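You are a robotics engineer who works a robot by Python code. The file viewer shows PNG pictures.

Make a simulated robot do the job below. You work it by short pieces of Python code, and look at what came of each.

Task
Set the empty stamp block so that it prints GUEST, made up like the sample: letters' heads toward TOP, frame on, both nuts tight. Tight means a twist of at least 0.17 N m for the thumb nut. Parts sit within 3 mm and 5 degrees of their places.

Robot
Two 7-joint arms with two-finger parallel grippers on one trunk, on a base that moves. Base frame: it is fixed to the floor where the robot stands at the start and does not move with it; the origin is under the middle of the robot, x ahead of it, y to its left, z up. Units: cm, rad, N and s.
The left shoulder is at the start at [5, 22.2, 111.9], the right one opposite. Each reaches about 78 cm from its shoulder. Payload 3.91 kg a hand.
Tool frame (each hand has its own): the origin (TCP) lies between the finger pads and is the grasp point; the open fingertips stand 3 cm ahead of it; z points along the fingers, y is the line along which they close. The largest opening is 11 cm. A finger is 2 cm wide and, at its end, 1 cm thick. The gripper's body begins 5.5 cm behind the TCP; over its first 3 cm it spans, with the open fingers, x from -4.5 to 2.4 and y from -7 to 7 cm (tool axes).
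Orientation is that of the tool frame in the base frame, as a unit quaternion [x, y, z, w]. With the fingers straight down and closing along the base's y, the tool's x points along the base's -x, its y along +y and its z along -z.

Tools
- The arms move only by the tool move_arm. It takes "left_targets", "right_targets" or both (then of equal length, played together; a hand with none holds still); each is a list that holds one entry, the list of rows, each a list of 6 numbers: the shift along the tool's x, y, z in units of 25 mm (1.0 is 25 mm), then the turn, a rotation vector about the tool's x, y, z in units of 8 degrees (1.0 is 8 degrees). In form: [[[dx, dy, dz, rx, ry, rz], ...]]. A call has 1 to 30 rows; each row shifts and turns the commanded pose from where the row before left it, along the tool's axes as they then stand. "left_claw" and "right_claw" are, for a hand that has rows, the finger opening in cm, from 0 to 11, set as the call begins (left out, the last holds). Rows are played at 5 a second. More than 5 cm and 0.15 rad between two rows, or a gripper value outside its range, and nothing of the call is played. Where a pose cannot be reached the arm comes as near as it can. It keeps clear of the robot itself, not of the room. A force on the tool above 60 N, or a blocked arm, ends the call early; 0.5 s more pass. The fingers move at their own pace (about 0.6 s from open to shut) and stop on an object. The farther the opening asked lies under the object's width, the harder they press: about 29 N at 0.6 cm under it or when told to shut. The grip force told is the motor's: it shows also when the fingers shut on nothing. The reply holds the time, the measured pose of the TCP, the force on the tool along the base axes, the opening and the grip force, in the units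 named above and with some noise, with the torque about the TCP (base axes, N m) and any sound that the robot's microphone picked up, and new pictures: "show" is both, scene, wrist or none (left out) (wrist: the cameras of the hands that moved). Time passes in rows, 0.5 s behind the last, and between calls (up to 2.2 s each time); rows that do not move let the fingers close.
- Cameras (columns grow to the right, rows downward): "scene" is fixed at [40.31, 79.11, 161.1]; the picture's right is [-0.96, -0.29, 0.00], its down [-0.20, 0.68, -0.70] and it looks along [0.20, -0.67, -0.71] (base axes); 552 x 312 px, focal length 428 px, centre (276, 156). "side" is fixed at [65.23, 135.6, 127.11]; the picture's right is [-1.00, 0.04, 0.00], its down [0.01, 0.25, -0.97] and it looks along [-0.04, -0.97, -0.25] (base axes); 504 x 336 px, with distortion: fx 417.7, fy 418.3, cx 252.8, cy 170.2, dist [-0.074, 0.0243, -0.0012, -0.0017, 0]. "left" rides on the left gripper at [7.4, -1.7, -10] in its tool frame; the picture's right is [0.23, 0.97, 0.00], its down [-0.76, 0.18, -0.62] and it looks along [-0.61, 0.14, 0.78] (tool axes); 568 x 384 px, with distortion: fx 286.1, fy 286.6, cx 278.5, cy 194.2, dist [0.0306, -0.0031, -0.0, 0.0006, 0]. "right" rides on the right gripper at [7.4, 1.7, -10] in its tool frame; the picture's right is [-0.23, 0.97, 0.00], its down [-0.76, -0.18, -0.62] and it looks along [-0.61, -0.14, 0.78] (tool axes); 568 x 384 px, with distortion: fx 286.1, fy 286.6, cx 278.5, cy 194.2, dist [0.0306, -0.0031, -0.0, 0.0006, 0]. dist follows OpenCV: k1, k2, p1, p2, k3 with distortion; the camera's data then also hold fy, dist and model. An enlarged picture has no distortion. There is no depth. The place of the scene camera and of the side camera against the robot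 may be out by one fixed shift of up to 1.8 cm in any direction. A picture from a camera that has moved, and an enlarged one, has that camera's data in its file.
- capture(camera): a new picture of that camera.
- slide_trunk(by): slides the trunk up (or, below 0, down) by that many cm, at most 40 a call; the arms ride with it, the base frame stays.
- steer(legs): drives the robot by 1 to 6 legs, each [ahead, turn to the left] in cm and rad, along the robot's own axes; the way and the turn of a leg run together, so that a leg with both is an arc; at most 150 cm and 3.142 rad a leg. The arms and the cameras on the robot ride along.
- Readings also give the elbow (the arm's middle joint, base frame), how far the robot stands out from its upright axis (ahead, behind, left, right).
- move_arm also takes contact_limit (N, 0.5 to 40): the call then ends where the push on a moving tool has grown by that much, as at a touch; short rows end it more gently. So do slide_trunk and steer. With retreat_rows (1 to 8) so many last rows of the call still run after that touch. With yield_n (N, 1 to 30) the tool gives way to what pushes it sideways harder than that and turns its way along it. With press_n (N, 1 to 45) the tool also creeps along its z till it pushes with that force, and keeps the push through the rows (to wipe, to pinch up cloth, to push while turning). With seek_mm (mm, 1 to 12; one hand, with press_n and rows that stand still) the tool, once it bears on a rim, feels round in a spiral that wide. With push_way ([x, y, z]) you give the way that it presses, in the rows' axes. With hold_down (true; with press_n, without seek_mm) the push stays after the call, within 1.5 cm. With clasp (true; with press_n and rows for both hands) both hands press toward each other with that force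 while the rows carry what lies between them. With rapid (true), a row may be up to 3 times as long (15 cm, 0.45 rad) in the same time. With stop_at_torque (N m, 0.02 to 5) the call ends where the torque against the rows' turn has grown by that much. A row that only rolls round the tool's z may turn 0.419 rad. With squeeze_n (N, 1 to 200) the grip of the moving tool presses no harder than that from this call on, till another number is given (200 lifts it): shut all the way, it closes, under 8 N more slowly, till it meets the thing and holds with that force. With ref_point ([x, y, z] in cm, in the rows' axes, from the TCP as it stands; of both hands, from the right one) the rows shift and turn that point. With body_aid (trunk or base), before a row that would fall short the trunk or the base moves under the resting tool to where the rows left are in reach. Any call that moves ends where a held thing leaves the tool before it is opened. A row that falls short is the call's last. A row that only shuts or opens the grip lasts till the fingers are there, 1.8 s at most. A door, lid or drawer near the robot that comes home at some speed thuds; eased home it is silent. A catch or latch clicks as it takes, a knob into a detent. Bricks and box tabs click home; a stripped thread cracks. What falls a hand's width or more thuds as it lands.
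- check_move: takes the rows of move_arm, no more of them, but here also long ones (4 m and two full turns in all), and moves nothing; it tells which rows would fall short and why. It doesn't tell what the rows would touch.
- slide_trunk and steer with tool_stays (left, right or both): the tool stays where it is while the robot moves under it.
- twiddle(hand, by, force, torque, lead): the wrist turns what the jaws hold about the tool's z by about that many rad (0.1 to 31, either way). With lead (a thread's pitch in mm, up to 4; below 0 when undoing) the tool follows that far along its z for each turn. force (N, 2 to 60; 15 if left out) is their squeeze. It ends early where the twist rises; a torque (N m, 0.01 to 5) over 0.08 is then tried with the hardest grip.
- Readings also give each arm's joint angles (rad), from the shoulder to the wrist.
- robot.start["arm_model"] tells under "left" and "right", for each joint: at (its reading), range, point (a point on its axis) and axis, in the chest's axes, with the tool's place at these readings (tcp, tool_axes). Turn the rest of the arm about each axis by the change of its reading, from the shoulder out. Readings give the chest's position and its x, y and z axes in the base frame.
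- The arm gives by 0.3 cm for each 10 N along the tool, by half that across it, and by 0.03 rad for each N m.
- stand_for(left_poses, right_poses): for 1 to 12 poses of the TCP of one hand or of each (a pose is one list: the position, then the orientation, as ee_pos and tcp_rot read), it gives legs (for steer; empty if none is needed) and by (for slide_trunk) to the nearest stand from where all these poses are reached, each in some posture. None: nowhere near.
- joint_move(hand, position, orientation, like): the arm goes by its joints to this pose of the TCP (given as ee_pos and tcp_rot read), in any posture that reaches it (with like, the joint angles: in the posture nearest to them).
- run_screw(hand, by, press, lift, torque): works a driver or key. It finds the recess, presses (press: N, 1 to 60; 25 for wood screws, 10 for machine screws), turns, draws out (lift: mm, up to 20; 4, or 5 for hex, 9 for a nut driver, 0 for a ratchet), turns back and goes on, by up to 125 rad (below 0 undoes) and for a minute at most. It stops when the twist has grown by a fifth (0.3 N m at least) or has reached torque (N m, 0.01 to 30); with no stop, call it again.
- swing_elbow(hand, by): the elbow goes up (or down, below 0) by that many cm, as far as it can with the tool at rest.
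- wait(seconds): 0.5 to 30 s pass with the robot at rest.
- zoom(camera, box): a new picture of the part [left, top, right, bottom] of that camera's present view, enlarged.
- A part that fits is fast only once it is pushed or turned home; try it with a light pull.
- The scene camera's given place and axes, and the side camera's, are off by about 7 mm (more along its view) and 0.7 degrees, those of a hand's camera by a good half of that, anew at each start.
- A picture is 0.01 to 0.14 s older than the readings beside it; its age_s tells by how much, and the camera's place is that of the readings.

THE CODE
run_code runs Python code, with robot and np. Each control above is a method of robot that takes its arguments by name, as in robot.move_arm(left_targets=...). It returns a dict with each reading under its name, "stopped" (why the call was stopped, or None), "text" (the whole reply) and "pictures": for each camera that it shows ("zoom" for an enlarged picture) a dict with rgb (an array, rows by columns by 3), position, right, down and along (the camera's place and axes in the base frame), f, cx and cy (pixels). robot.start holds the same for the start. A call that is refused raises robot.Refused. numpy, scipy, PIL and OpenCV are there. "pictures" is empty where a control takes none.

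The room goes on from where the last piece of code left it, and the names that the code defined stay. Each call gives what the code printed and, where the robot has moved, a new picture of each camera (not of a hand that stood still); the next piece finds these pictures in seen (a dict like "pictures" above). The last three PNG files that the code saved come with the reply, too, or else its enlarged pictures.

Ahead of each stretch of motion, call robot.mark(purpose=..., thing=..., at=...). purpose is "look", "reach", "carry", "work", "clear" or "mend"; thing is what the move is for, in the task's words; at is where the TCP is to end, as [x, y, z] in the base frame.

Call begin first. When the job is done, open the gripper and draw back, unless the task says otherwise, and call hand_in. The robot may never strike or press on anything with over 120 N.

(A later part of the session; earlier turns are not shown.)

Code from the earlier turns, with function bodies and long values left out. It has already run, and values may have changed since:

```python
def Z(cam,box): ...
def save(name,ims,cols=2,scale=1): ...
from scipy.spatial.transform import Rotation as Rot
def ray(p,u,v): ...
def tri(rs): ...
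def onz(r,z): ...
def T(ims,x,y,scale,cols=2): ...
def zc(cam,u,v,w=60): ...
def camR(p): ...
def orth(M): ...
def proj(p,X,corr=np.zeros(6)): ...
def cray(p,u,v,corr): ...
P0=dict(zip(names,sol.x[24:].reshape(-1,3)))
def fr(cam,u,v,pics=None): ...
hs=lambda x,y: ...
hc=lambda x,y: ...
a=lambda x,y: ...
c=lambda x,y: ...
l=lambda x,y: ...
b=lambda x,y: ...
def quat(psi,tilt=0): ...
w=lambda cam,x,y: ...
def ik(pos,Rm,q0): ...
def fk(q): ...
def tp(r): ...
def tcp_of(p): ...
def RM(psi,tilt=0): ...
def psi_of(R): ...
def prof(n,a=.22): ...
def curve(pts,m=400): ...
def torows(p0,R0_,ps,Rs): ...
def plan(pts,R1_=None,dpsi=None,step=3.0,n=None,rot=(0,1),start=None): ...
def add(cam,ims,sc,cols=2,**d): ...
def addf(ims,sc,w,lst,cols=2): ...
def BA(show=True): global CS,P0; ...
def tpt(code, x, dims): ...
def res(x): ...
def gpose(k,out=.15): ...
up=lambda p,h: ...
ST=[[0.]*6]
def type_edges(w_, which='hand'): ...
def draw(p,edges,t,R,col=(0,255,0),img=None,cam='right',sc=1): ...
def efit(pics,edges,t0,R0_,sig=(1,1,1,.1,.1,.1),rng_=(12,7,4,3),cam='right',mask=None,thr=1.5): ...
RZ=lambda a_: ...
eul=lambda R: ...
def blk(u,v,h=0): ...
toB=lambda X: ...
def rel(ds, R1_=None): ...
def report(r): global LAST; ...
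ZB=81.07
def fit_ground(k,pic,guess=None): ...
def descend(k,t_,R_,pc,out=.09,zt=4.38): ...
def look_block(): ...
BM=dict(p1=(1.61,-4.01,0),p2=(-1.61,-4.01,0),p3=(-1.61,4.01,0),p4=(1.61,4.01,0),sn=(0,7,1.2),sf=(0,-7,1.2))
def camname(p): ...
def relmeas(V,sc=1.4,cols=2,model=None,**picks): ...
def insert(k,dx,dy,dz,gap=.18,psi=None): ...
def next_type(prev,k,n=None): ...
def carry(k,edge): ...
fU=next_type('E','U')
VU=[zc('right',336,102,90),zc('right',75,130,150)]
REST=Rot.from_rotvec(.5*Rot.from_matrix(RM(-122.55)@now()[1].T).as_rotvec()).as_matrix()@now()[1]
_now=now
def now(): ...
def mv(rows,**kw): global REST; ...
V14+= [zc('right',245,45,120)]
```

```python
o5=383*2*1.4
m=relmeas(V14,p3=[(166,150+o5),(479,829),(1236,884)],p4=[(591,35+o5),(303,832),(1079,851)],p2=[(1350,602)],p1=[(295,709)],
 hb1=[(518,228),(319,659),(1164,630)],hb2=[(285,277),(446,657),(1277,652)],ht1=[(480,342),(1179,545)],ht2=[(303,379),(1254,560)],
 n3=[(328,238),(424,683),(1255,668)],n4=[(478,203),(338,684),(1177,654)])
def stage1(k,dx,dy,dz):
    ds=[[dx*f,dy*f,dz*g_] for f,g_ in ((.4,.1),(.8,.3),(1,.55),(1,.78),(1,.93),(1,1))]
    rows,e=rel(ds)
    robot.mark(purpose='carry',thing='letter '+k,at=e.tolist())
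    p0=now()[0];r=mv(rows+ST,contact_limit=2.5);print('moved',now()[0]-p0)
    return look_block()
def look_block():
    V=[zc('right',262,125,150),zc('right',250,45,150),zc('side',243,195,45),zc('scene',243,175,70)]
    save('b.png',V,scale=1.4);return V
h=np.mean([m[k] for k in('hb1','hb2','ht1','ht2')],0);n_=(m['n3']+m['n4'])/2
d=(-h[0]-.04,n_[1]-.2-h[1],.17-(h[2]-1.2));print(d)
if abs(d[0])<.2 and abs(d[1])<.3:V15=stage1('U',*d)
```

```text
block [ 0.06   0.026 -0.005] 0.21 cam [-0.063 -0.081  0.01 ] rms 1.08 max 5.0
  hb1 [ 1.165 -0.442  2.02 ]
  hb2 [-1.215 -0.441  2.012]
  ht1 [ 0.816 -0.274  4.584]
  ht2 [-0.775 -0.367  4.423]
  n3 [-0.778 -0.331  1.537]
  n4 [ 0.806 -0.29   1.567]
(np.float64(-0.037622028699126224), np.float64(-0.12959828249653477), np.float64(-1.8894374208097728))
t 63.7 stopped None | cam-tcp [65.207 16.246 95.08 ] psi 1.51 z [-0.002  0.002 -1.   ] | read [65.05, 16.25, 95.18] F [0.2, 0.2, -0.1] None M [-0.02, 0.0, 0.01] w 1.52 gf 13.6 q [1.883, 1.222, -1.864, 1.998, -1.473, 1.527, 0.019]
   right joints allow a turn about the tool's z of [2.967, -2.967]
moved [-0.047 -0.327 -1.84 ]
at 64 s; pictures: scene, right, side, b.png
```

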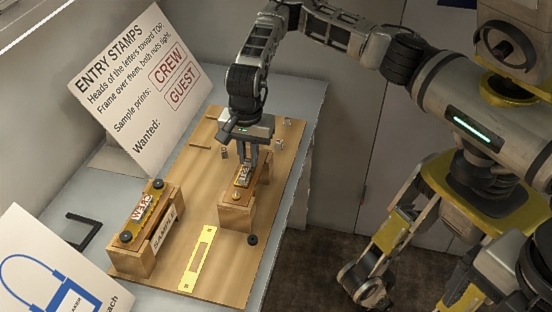

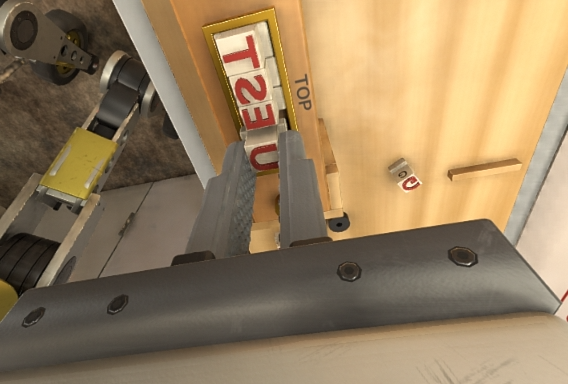

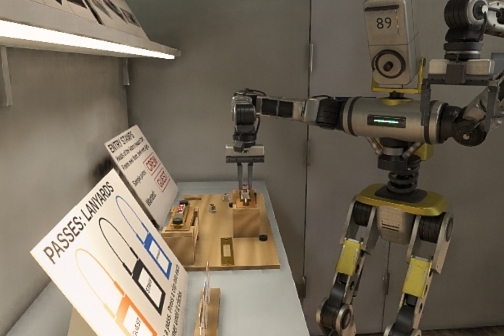

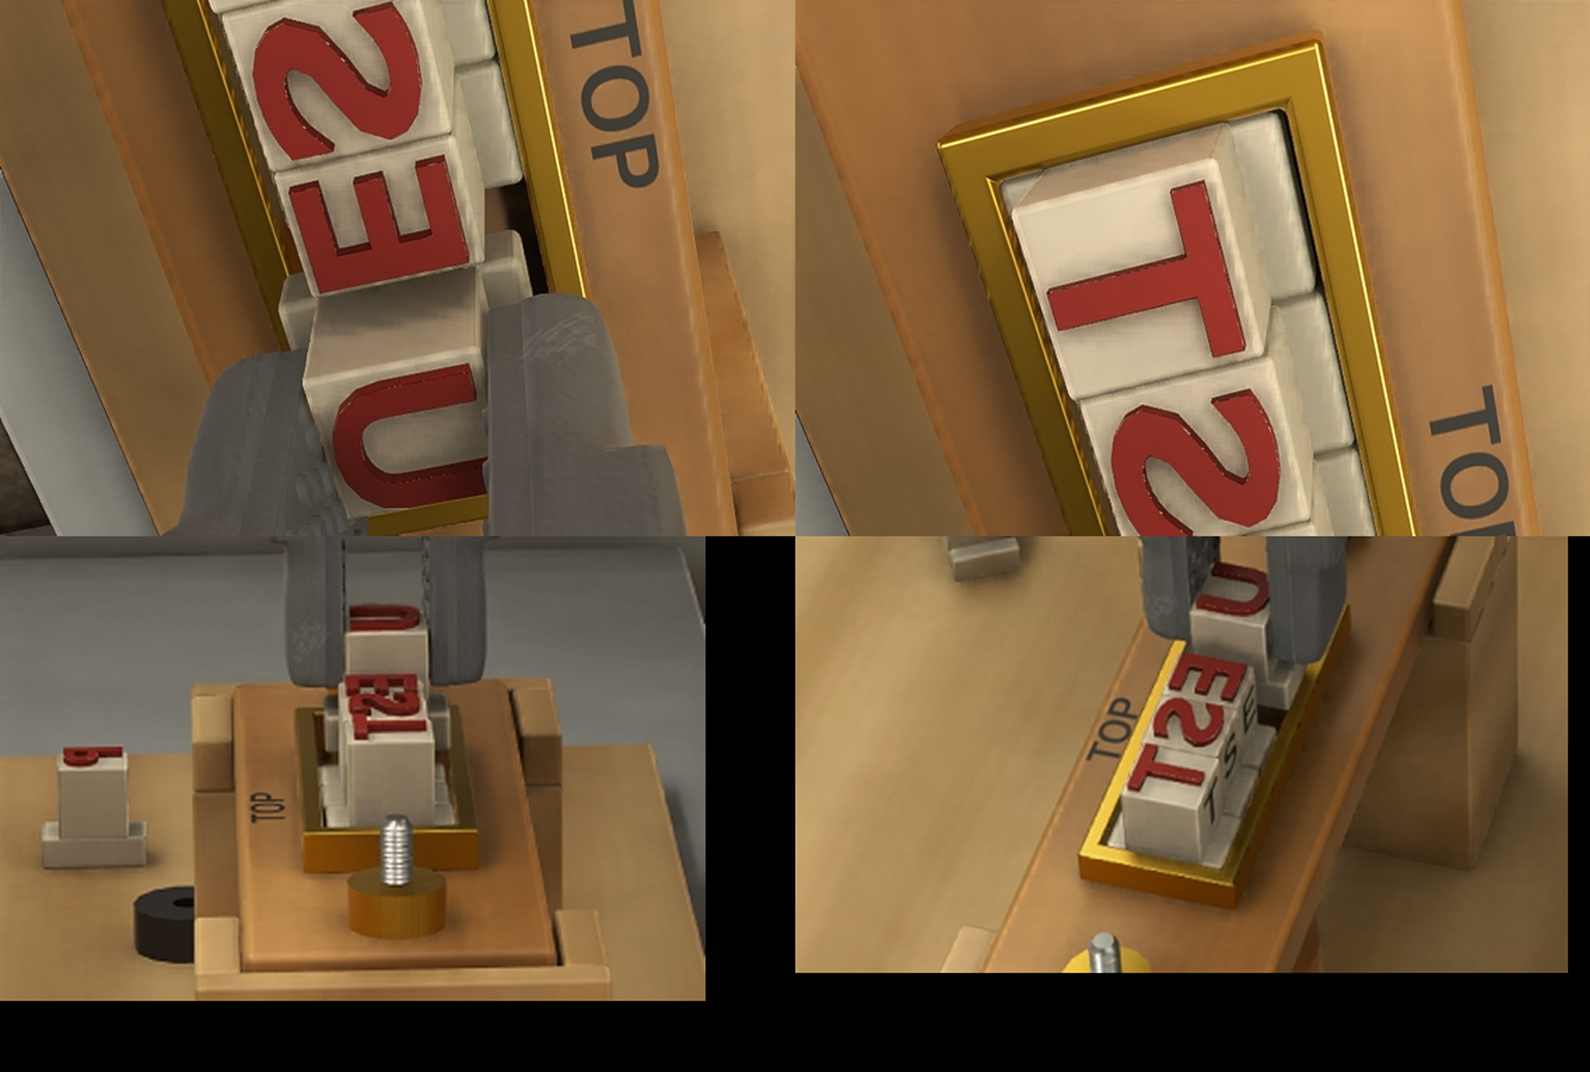

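```python
m=relmeas(V15,p3=[(937,144),(479,829),(1236,884)],p4=[(1320,41),(303,832),(1079,851)],p2=[(1350,602)],p1=[(295,709)],
 hb1=[(518,228),(324,753)],ht1=[(480,342),(345,634),(1190,610)],ht2=[(303,379),(428,632),(1266,625)],
 n3=[(313,298),(424,683),(1255,668)],n4=[(480,262),(338,684),(1177,654)])
```

```text
block [ 0.056  0.026 -0.005] 0.2 cam [-0.107  0.028  0.044] rms 0.77 max 3.2
  hb1 [ 1.082 -0.736  0.062]
  ht1 [ 0.71  -0.656  2.445]
  ht2 [-0.881 -0.669  2.441]
  n3 [-0.774 -0.349  1.531]
  n4 [ 0.799 -0.327  1.556]
at 64 s; pictures: none, as the robot has not moved
```

```python
def stage2(k,dx,dy,dz,ymid=.6,lim=2.5):
    ds=[[dx*.8,dy*ymid*.7,0],[dx,dy*ymid,-.05],[dx,dy*ymid,-.18],[dx,dy*(ymid+(1-ymid)*.4),dz*.4],[dx,dy*(ymid+(1-ymid)*.8),dz*.62],[dx,dy,dz+.17]]+[[dx,dy,dz+.17-.07*i] for i in range(1,6)]
    rows,e=rel(ds)
    robot.mark(purpose='carry',thing='letter '+k,at=e.tolist())
    p0=now()[0];r=mv(rows+ST*2,contact_limit=lim);print('moved',now()[0]-p0)
    return look_block()
V16=stage2('U',.085,.31,-.9)
```

```text
t 66.2 stopped stopped in row 10 (right hand): the force on the tool changed by as much as was asked; the commanded pose now lies on the row's line, as far along as the tool got | cam-tcp [65.182 16.677 94.367] psi 1.42 z [-0.001  0.001 -1.   ] | read [65.14, 16.59, 94.24] F [-0.2, -0.9, 1.8] None M [0.0, -0.01, 0.02] w 1.52 gf 13.2 q [1.861, 1.211, -1.869, 1.988, -1.487, 1.504, 0.019]
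   right joints allow a turn about the tool's z of [2.967, -2.967]
moved [ 0.032  0.386 -0.826]
at 66 s; pictures: scene, right, side, b.png
```

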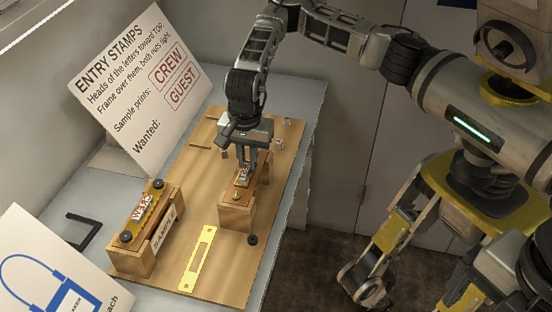

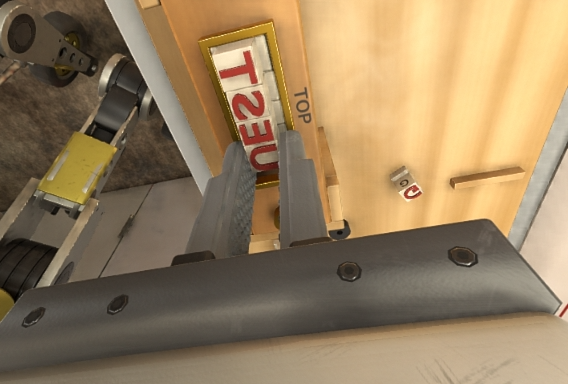

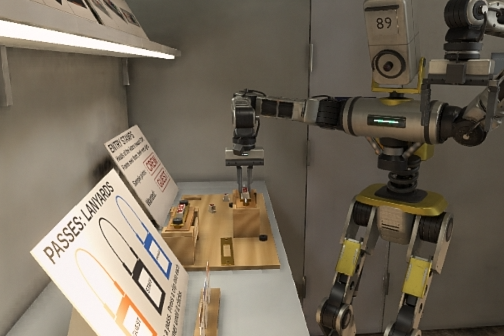

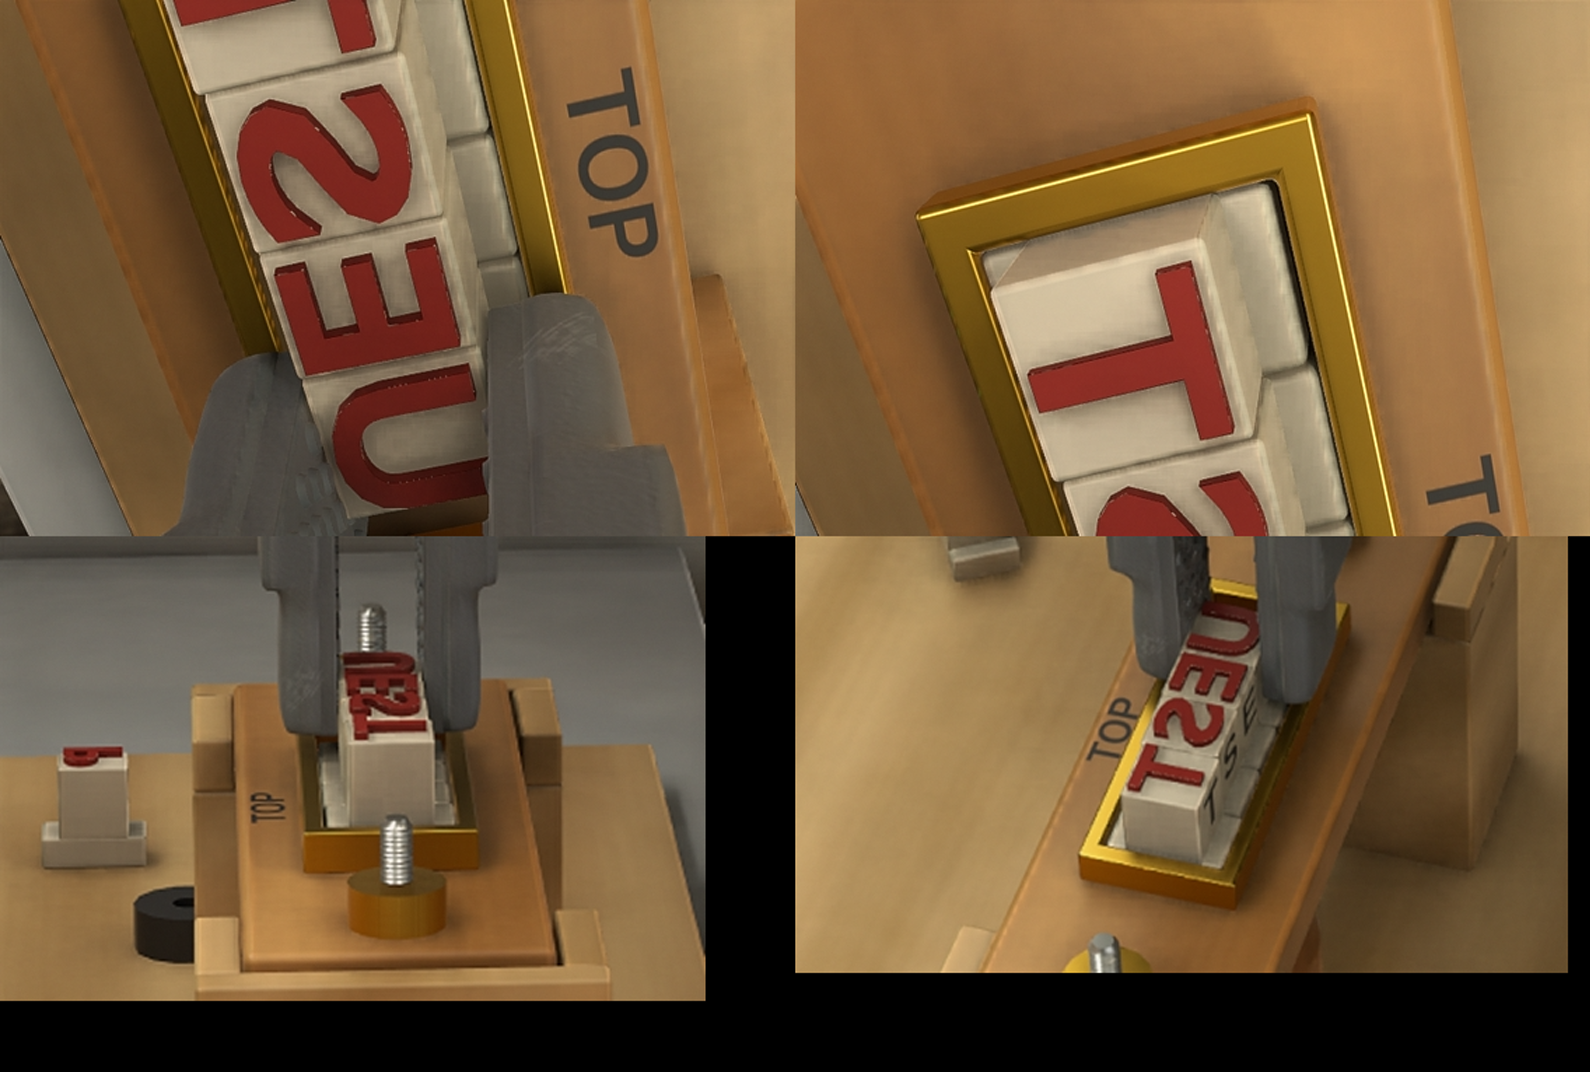

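```python
print('sign foot',onz(fr('scene',151,179),80.2),onz(fr('scene',214,87),80.2))
fG=next_type('U','G')
Vb=[zc('side',243,195,45),zc('scene',243,172,70)]
save('b.png',Vb,scale=1.4)
```

```text
sign foot [91.127 17.924 80.2  ] [ 90.729 -23.474  80.2  ]
t 66.8 stopped None | cam-tcp [65.154 16.649 94.234] psi 1.42 z [-0.003  0.003 -1.   ] | read [65.23, 16.74, 94.15] F [-0.2, 0.7, 0.5] [-0.26, -0.35, 0.01] M [0.01, 0.0, 0.04] w 3.23 gf 0.0 q [1.861, 1.208, -1.868, 1.986, -1.487, 1.504, 0.021]
   right joints allow a turn about the tool's z of [2.967, -2.967]
13 [0.765 1.011 1.117 0.002 0.001 0.821]
t 69.8 stopped None | cam-tcp [75.474  5.212 87.419] psi -56.62 z [-0.002 -0.005 -1.   ] | read [75.4, 5.29, 87.4] F [0.5, -0.1, -0.1] None M [-0.03, 0.01, 0.06] w 3.23 gf 0.0 q [1.693, 1.48, -1.883, 1.747, -1.593, 1.386, 0.541]
   right joints allow a turn about the tool's z of [2.443, -3.491]
G [75.874  5.573 81.042] [ -0.035   0.013 -56.963] (138, 0.43) in tool [ 0.563 -0.102  6.374] out 0.38750525183439155
at 70 s; pictures: scene, right, side, a.png, b.png
```

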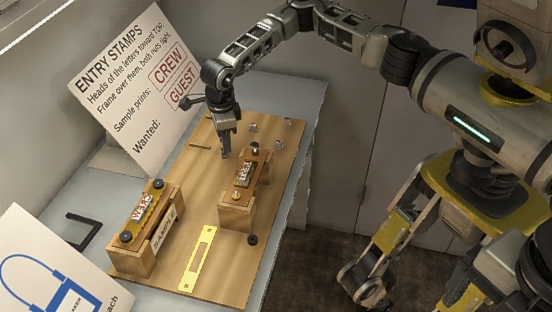

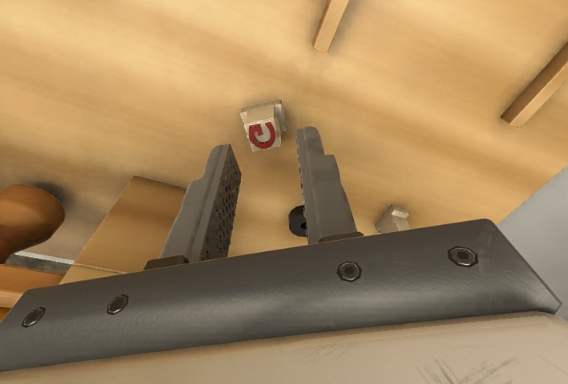

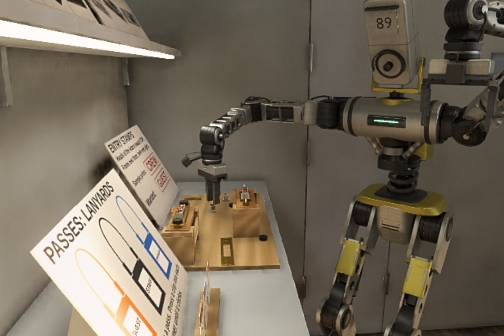

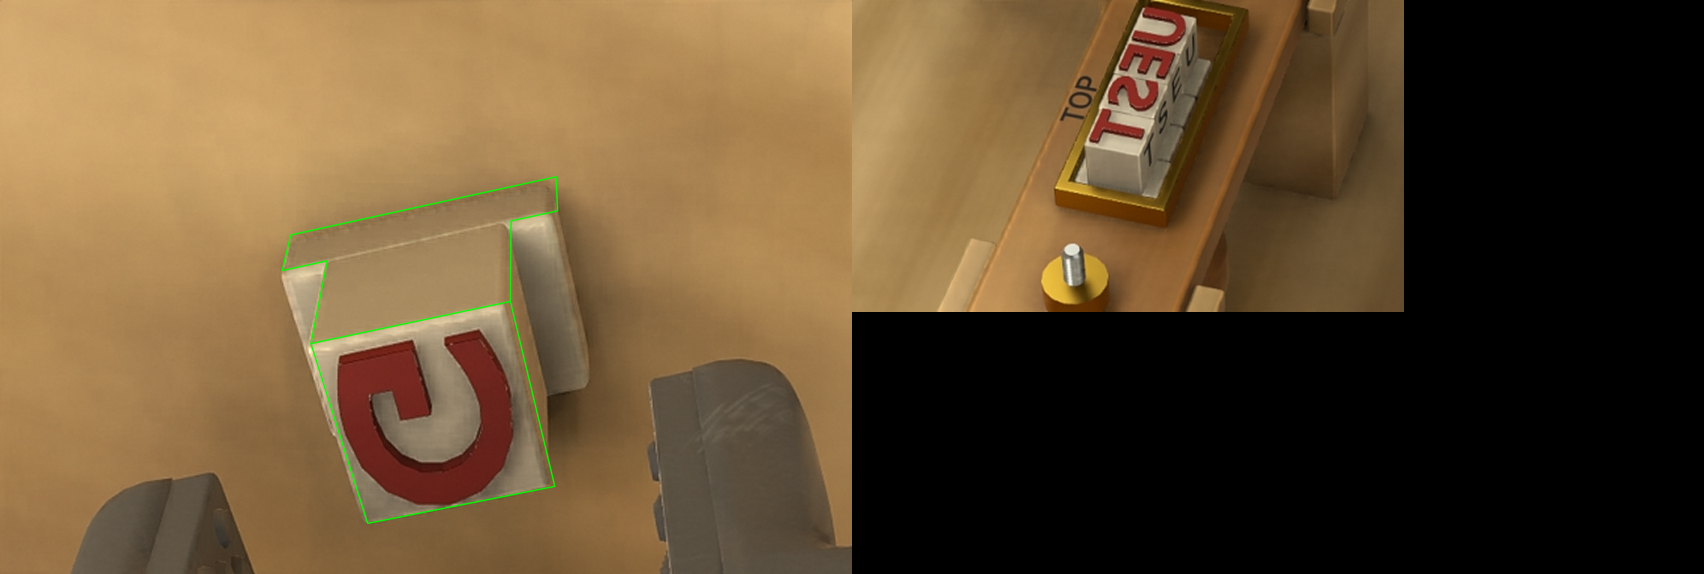

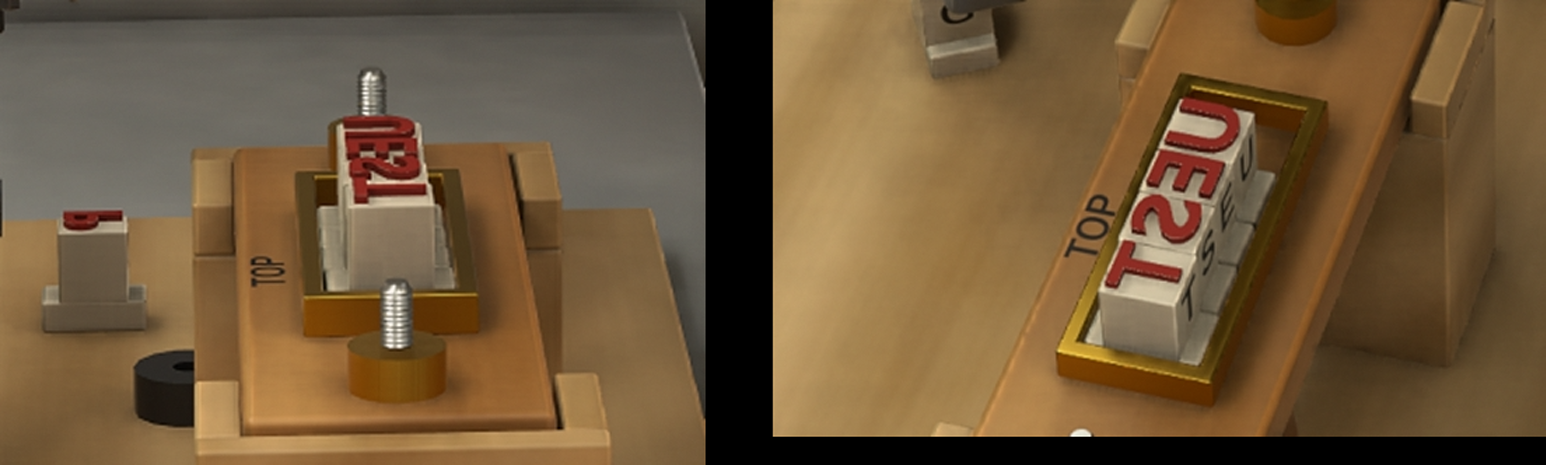

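```python
if descend('G',*fG,out=.13):
    V17=carry('G',-1.83+.05)
V17+=[zc('right',245,30,150)]
```

```text
t 70.9 stopped None | cam-tcp [75.711  5.529 85.304] psi -56.44 z [-0.    -0.004 -1.   ] | read [75.66, 5.56, 85.21] F [-0.3, -0.3, -0.9] None M [0.0, -0.03, 0.02] w 3.23 gf 0.1 q [1.646, 1.457, -1.904, 1.721, -1.602, 1.319, 0.538]
   right joints allow a turn about the tool's z of [2.443, -3.491]
t 72.2 stopped None | cam-tcp [75.702  5.523 85.302] psi -56.44 z [-0.    -0.004 -1.   ] | read [75.66, 5.55, 85.22] F [-1.1, -0.2, 0.6] [-0.07, 0.11, -0.2] M [-0.01, 0.0, -0.01] w 1.53 gf 13.9 q [1.646, 1.457, -1.904, 1.723, -1.602, 1.318, 0.538]
   right joints allow a turn about the tool's z of [2.443, -3.491]
12 [0.568 1.105 1.154 0.001 0.003 0.975]
t 75.0 stopped None | cam-tcp [65.25  14.917 97.158] psi 1.56 z [-0.     0.003 -1.   ] | read [65.01, 14.92, 97.06] F [0.8, -0.6, 0.3] None M [0.0, 0.0, 0.04] w 1.53 gf 13.8 q [1.883, 1.276, -1.787, 2.023, -1.454, 1.604, -0.002]
   right joints allow a turn about the tool's z of [2.967, -2.967]
at 75 s; pictures: scene, right, side, b.png
```

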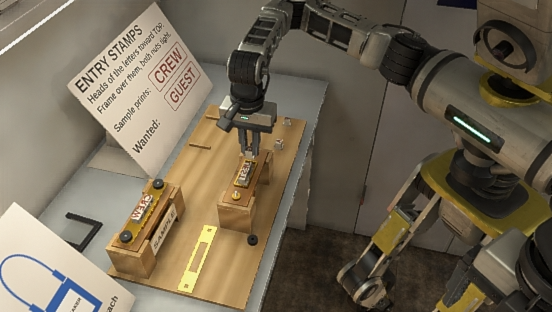

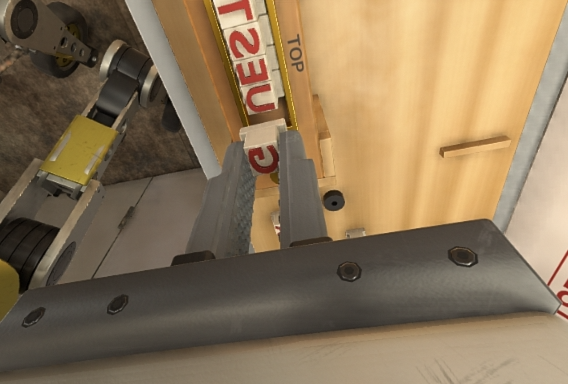

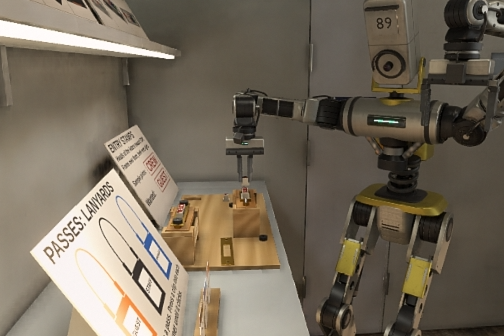

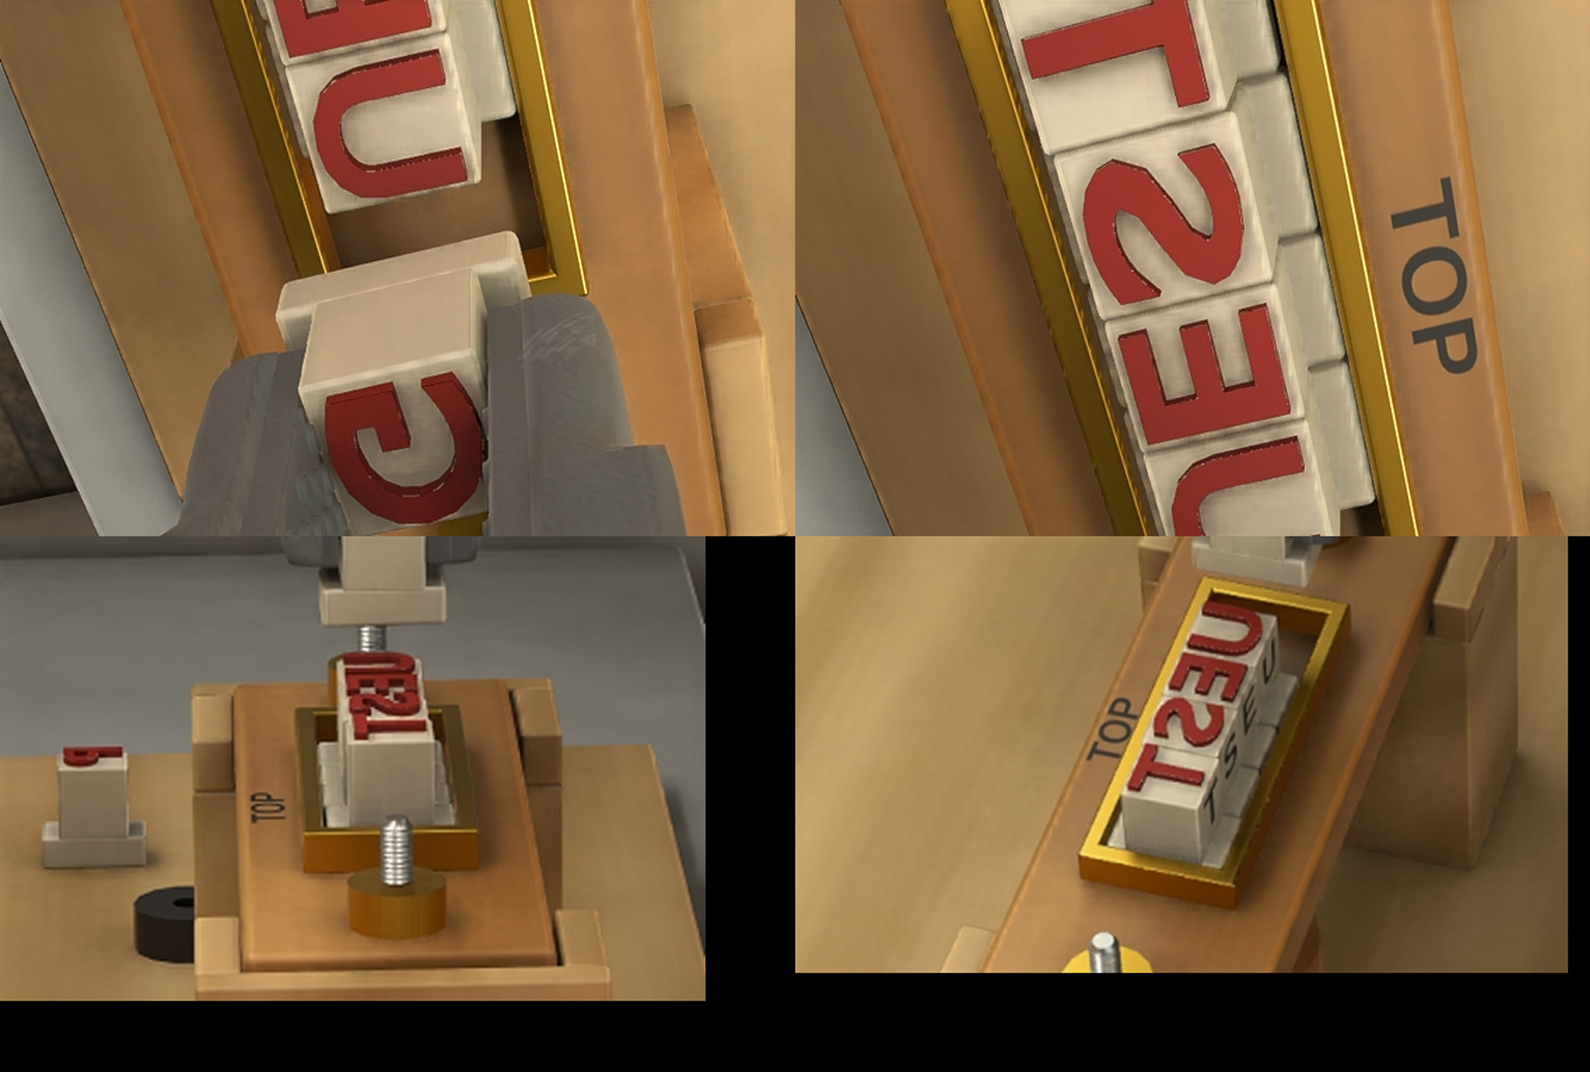

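```python
BM2=dict(BM,e3=(-.774,-.349,1.545),e4=(.799,-.327,1.545))
m=relmeas(V17[:4],model=BM2,p3=[(479,829),(1236,884)],p4=[(303,832),(1079,851)],p2=[(1350,602)],p1=[(295,709),(589,294),(1205,576)],
 hb1=[(516,229),(320,625),(1194,564)],hb2=[(281,284),(446,623),(1304,585)],i1=[(555,274),(1217,591)],
 n3=[(326,215),(422,660),(1278,615)],n4=[(479,180),(336,661),(1201,601)],uf=[(517,116),(316,742)])
```

```text
block [ 0.056  0.005 -0.015] 0.18 cam [-0.067 -0.086 -0.022] rms 0.65 max 1.8
  hb1 [ 1.12  -2.102  2.229]
  hb2 [-1.285 -2.155  2.216]
  i1 [ 1.27  -3.795 -0.224]
  n3 [-0.78  -1.814  1.566]
  n4 [ 0.829 -1.782  1.593]
  uf [ 1.236 -1.816 -0.042]
at 75 s; pictures: none, as the robot has not moved
```

```python
ds=[[.07*f,.18*f,-2.05*g_] for f,g_ in ((.5,.08),(.9,.25),(1,.5),(1,.75),(1,.92),(1,1))]
rows,e=rel(ds,RZ(-.9)@REST)
robot.mark(purpose='carry',thing='letter G',at=e.tolist())
p0=now()[0];r=mv(rows+ST,contact_limit=2.5);print('moved',now()[0]-p0)
def look_block():
    V=[zc('right',262,125,150),zc('right',250,45,150),zc('side',243,195,45),zc('scene',243,170,70)]
    save('b.png',V,scale=1.4);return V
V18=look_block()
```

```text
t 76.6 stopped None | cam-tcp [65.309 15.095 95.088] psi 0.62 z [-0.001  0.003 -1.   ] | read [65.3, 15.08, 95.18] F [-0.1, 0.3, -0.1] None M [0.03, 0.0, 0.0] w 1.53 gf 14.2 q [1.873, 1.269, -1.848, 2.021, -1.485, 1.539, 0.012]
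   right joints allow a turn about the tool's z of [2.967, -2.967]
moved [ 0.174  0.169 -1.975]
at 77 s; pictures: scene, right, side, b.png
```

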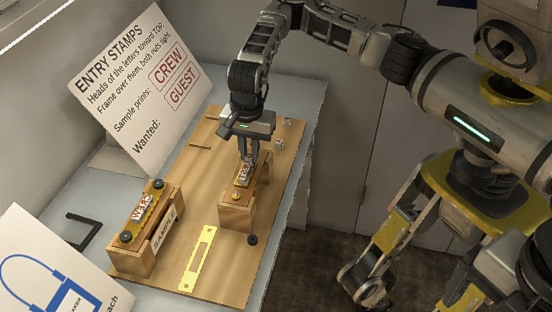

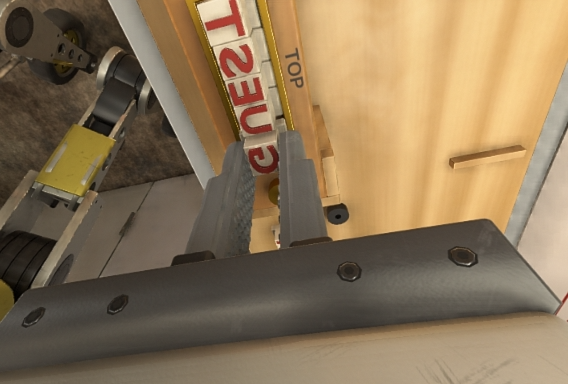

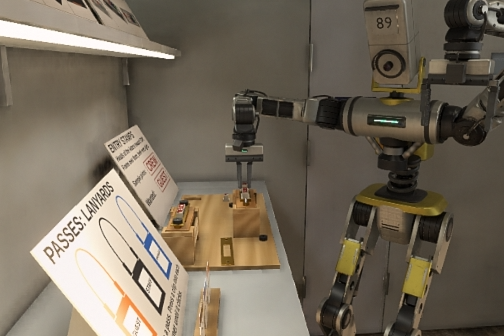

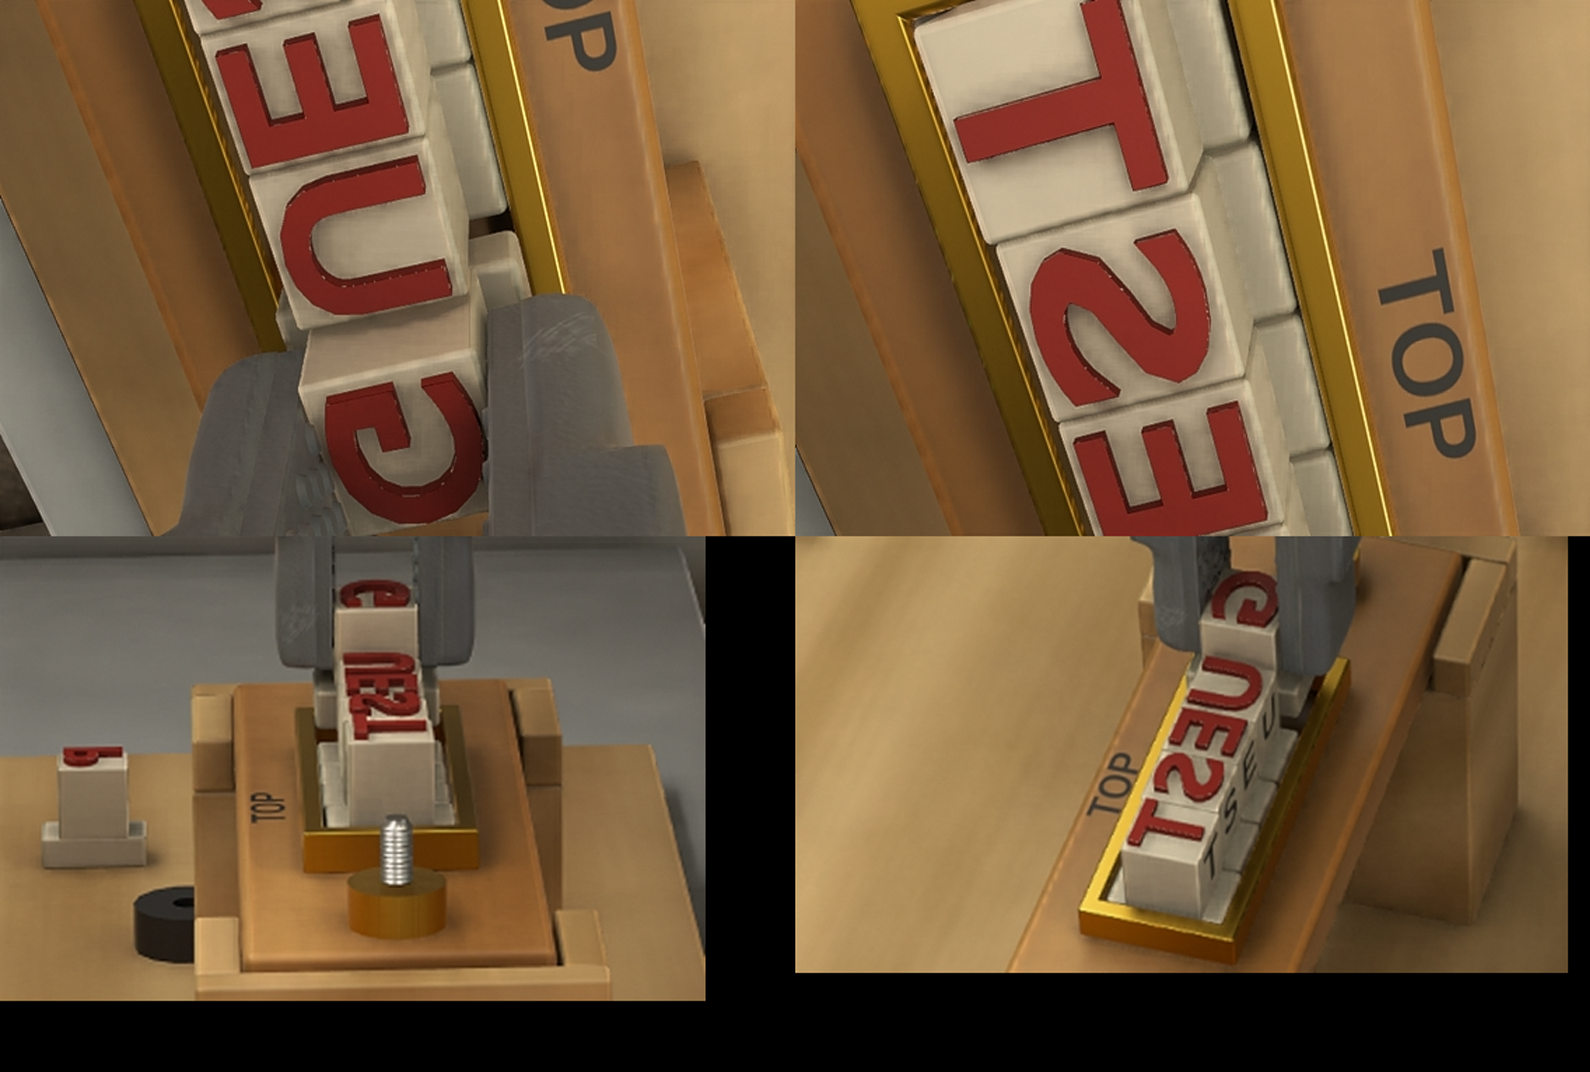

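```python
BM2=dict(BM,n3=m['n3'],n4=m['n4'],uf=m['uf'])
m2=relmeas(V18,model=BM2,p3=[(479,829),(1236,939)],p4=[(303,832),(1079,906)],p2=[(1350,657)],p1=[(295,709)],
 hb1=[(516,229),(313,728)],ht1=[(477,350),(334,610),(1199,617)],ht2=[(298,392),(418,608),(1276,631)],
 n3=[(297,331),(422,660),(1278,670)],n4=[(467,293),(336,661),(1201,656)],uf=[(508,211),(316,742)])
```

```text
block [ 0.053  0.008 -0.01 ] 0.16 cam [ 0.019 -0.033  0.059] rms 0.55 max 1.3
  hb1 [ 1.289 -1.898  0.212]
  ht1 [ 0.901 -1.878  2.577]
  ht2 [-0.717 -1.914  2.568]
at 77 s; pictures: none, as the robot has not moved
```

```python
V19=stage2('G',-.10,-.02,-.99,ymid=1)
```

```text
t 79.3 stopped stopped in row 11 (right hand): the force on the tool changed by as much as was asked; the commanded pose now lies on the row's line, as far along as the tool got | cam-tcp [65.222 15.058 94.091] psi 0.67 z [-0.     0.003 -1.   ] | read [65.03, 15.05, 94.16] F [0.0, 0.5, 0.2] None M [0.01, 0.01, 0.03] w 1.53 gf 14.1 q [1.852, 1.271, -1.855, 2.028, -1.504, 1.517, 0.017]
   right joints allow a turn about the tool's z of [2.967, -2.967]
moved [-0.178 -0.034 -1.008]
at 79 s; pictures: scene, right, side, b.png
```

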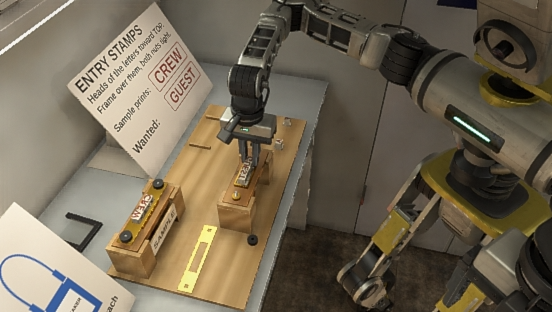

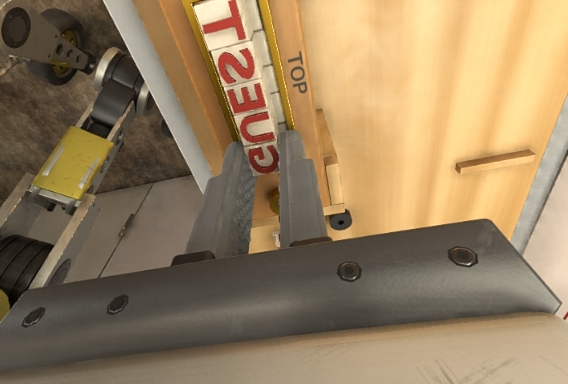

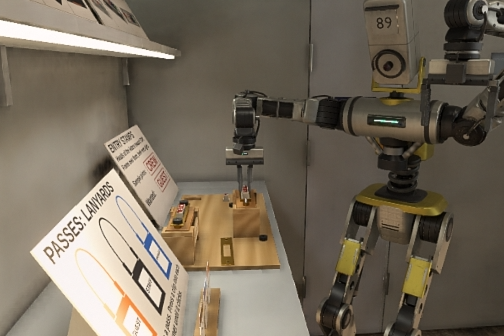

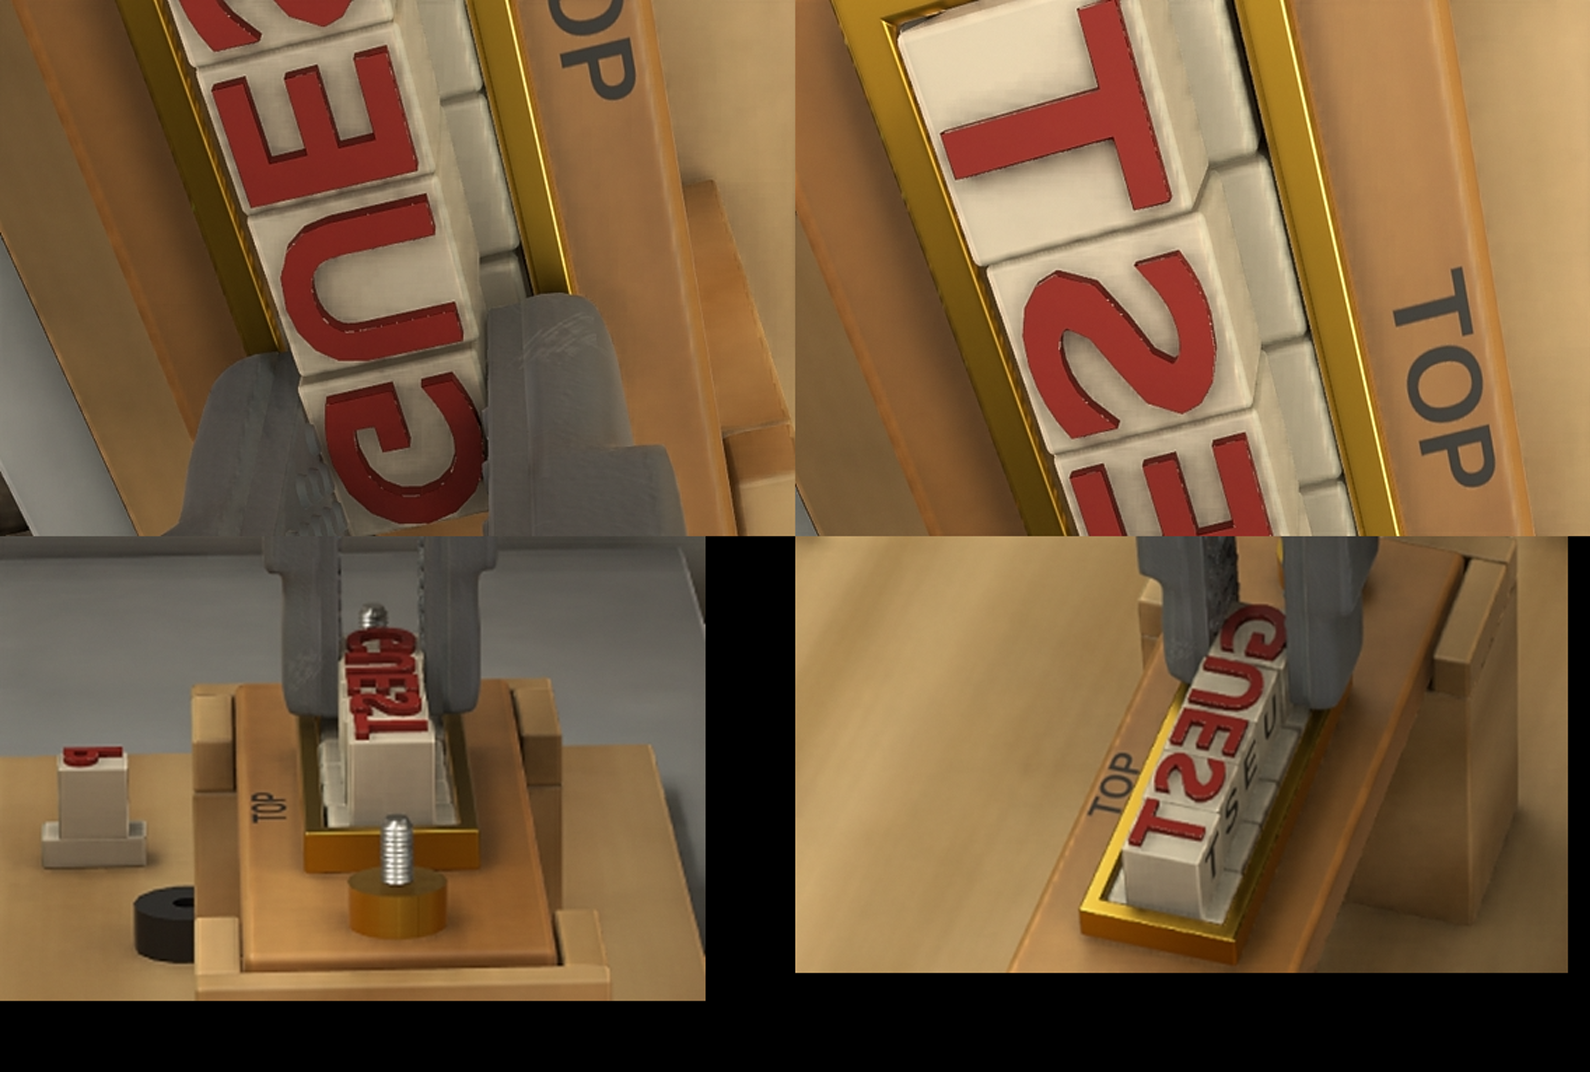

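```python
FC=(P0['hf']+P0['hn'])/2;d=P0['hn']-P0['hf'];FA=np.degrees(np.arctan2(d[1],d[0]))-90;print(FC,FA)
g=np.array([FC[0],FC[1],ZB+3.03])
p,R=now()
robot.mark(purpose='clear',thing='letter G',at=p.tolist())
mv(ST,right_claw=4.6)
robot.mark(purpose='reach',thing='frame',at=up(g,1.5).tolist())
rows,ps=plan([up(p,2),up(p,4.6),up(g,14.5),up(g,8),up(g,1.5)],RM(FA),n=15)
print(ps)
mv(rows+ST)
V20=[zc('right',262,125,220),zc('right',245,60,200),zc('side',228,245,70),zc('scene',200,255,110)]
save('a.png',V20,scale=1.4)
```

```text
[70.124 36.029 81.361] 3.3548186198971877
t 79.8 stopped None | cam-tcp [65.223 15.056 94.092] psi 0.68 z [-0.     0.003 -1.   ] | read [65.03, 15.05, 94.16] F [-0.7, -0.5, -0.3] [-0.42, 0.36, 0.14] M [-0.01, 0.0, -0.03] w 4.63 gf 0.1 q [1.852, 1.271, -1.855, 2.03, -1.504, 1.517, 0.017]
   right joints allow a turn about the tool's z of [2.967, -2.967]
[[65.127 15.053 94.594]
 [65.126 15.054 95.997]
 [65.278 15.691 97.984]
 [65.982 18.648 98.481]
 [66.697 21.647 98.63 ]
 [67.413 24.65  98.666]
 [68.128 27.653 98.613]
 [68.842 30.646 98.371]
 [69.541 33.582 97.746]
 [70.099 35.922 95.972]
 [70.124 36.029 92.897]
 [70.124 36.029 89.81 ]
 [70.124 36.029 87.471]
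 [70.124 36.029 86.068]
 [70.124 36.029 85.6  ]]
t 83.1 stopped None | cam-tcp [70.294 35.925 85.565] psi 3.12 z [ 0.003  0.001 -1.   ] | read [70.23, 35.83, 85.51] F [-0.1, -0.3, 0.0] None M [0.0, 0.01, 0.0] w 4.63 gf 0.1 q [1.543, 0.506, -1.806, 1.056, -1.468, 1.34, -0.227]
   right joints allow a turn about the tool's z of [3.142, -2.618]
at 83 s; pictures: scene, right, side, a.png
```

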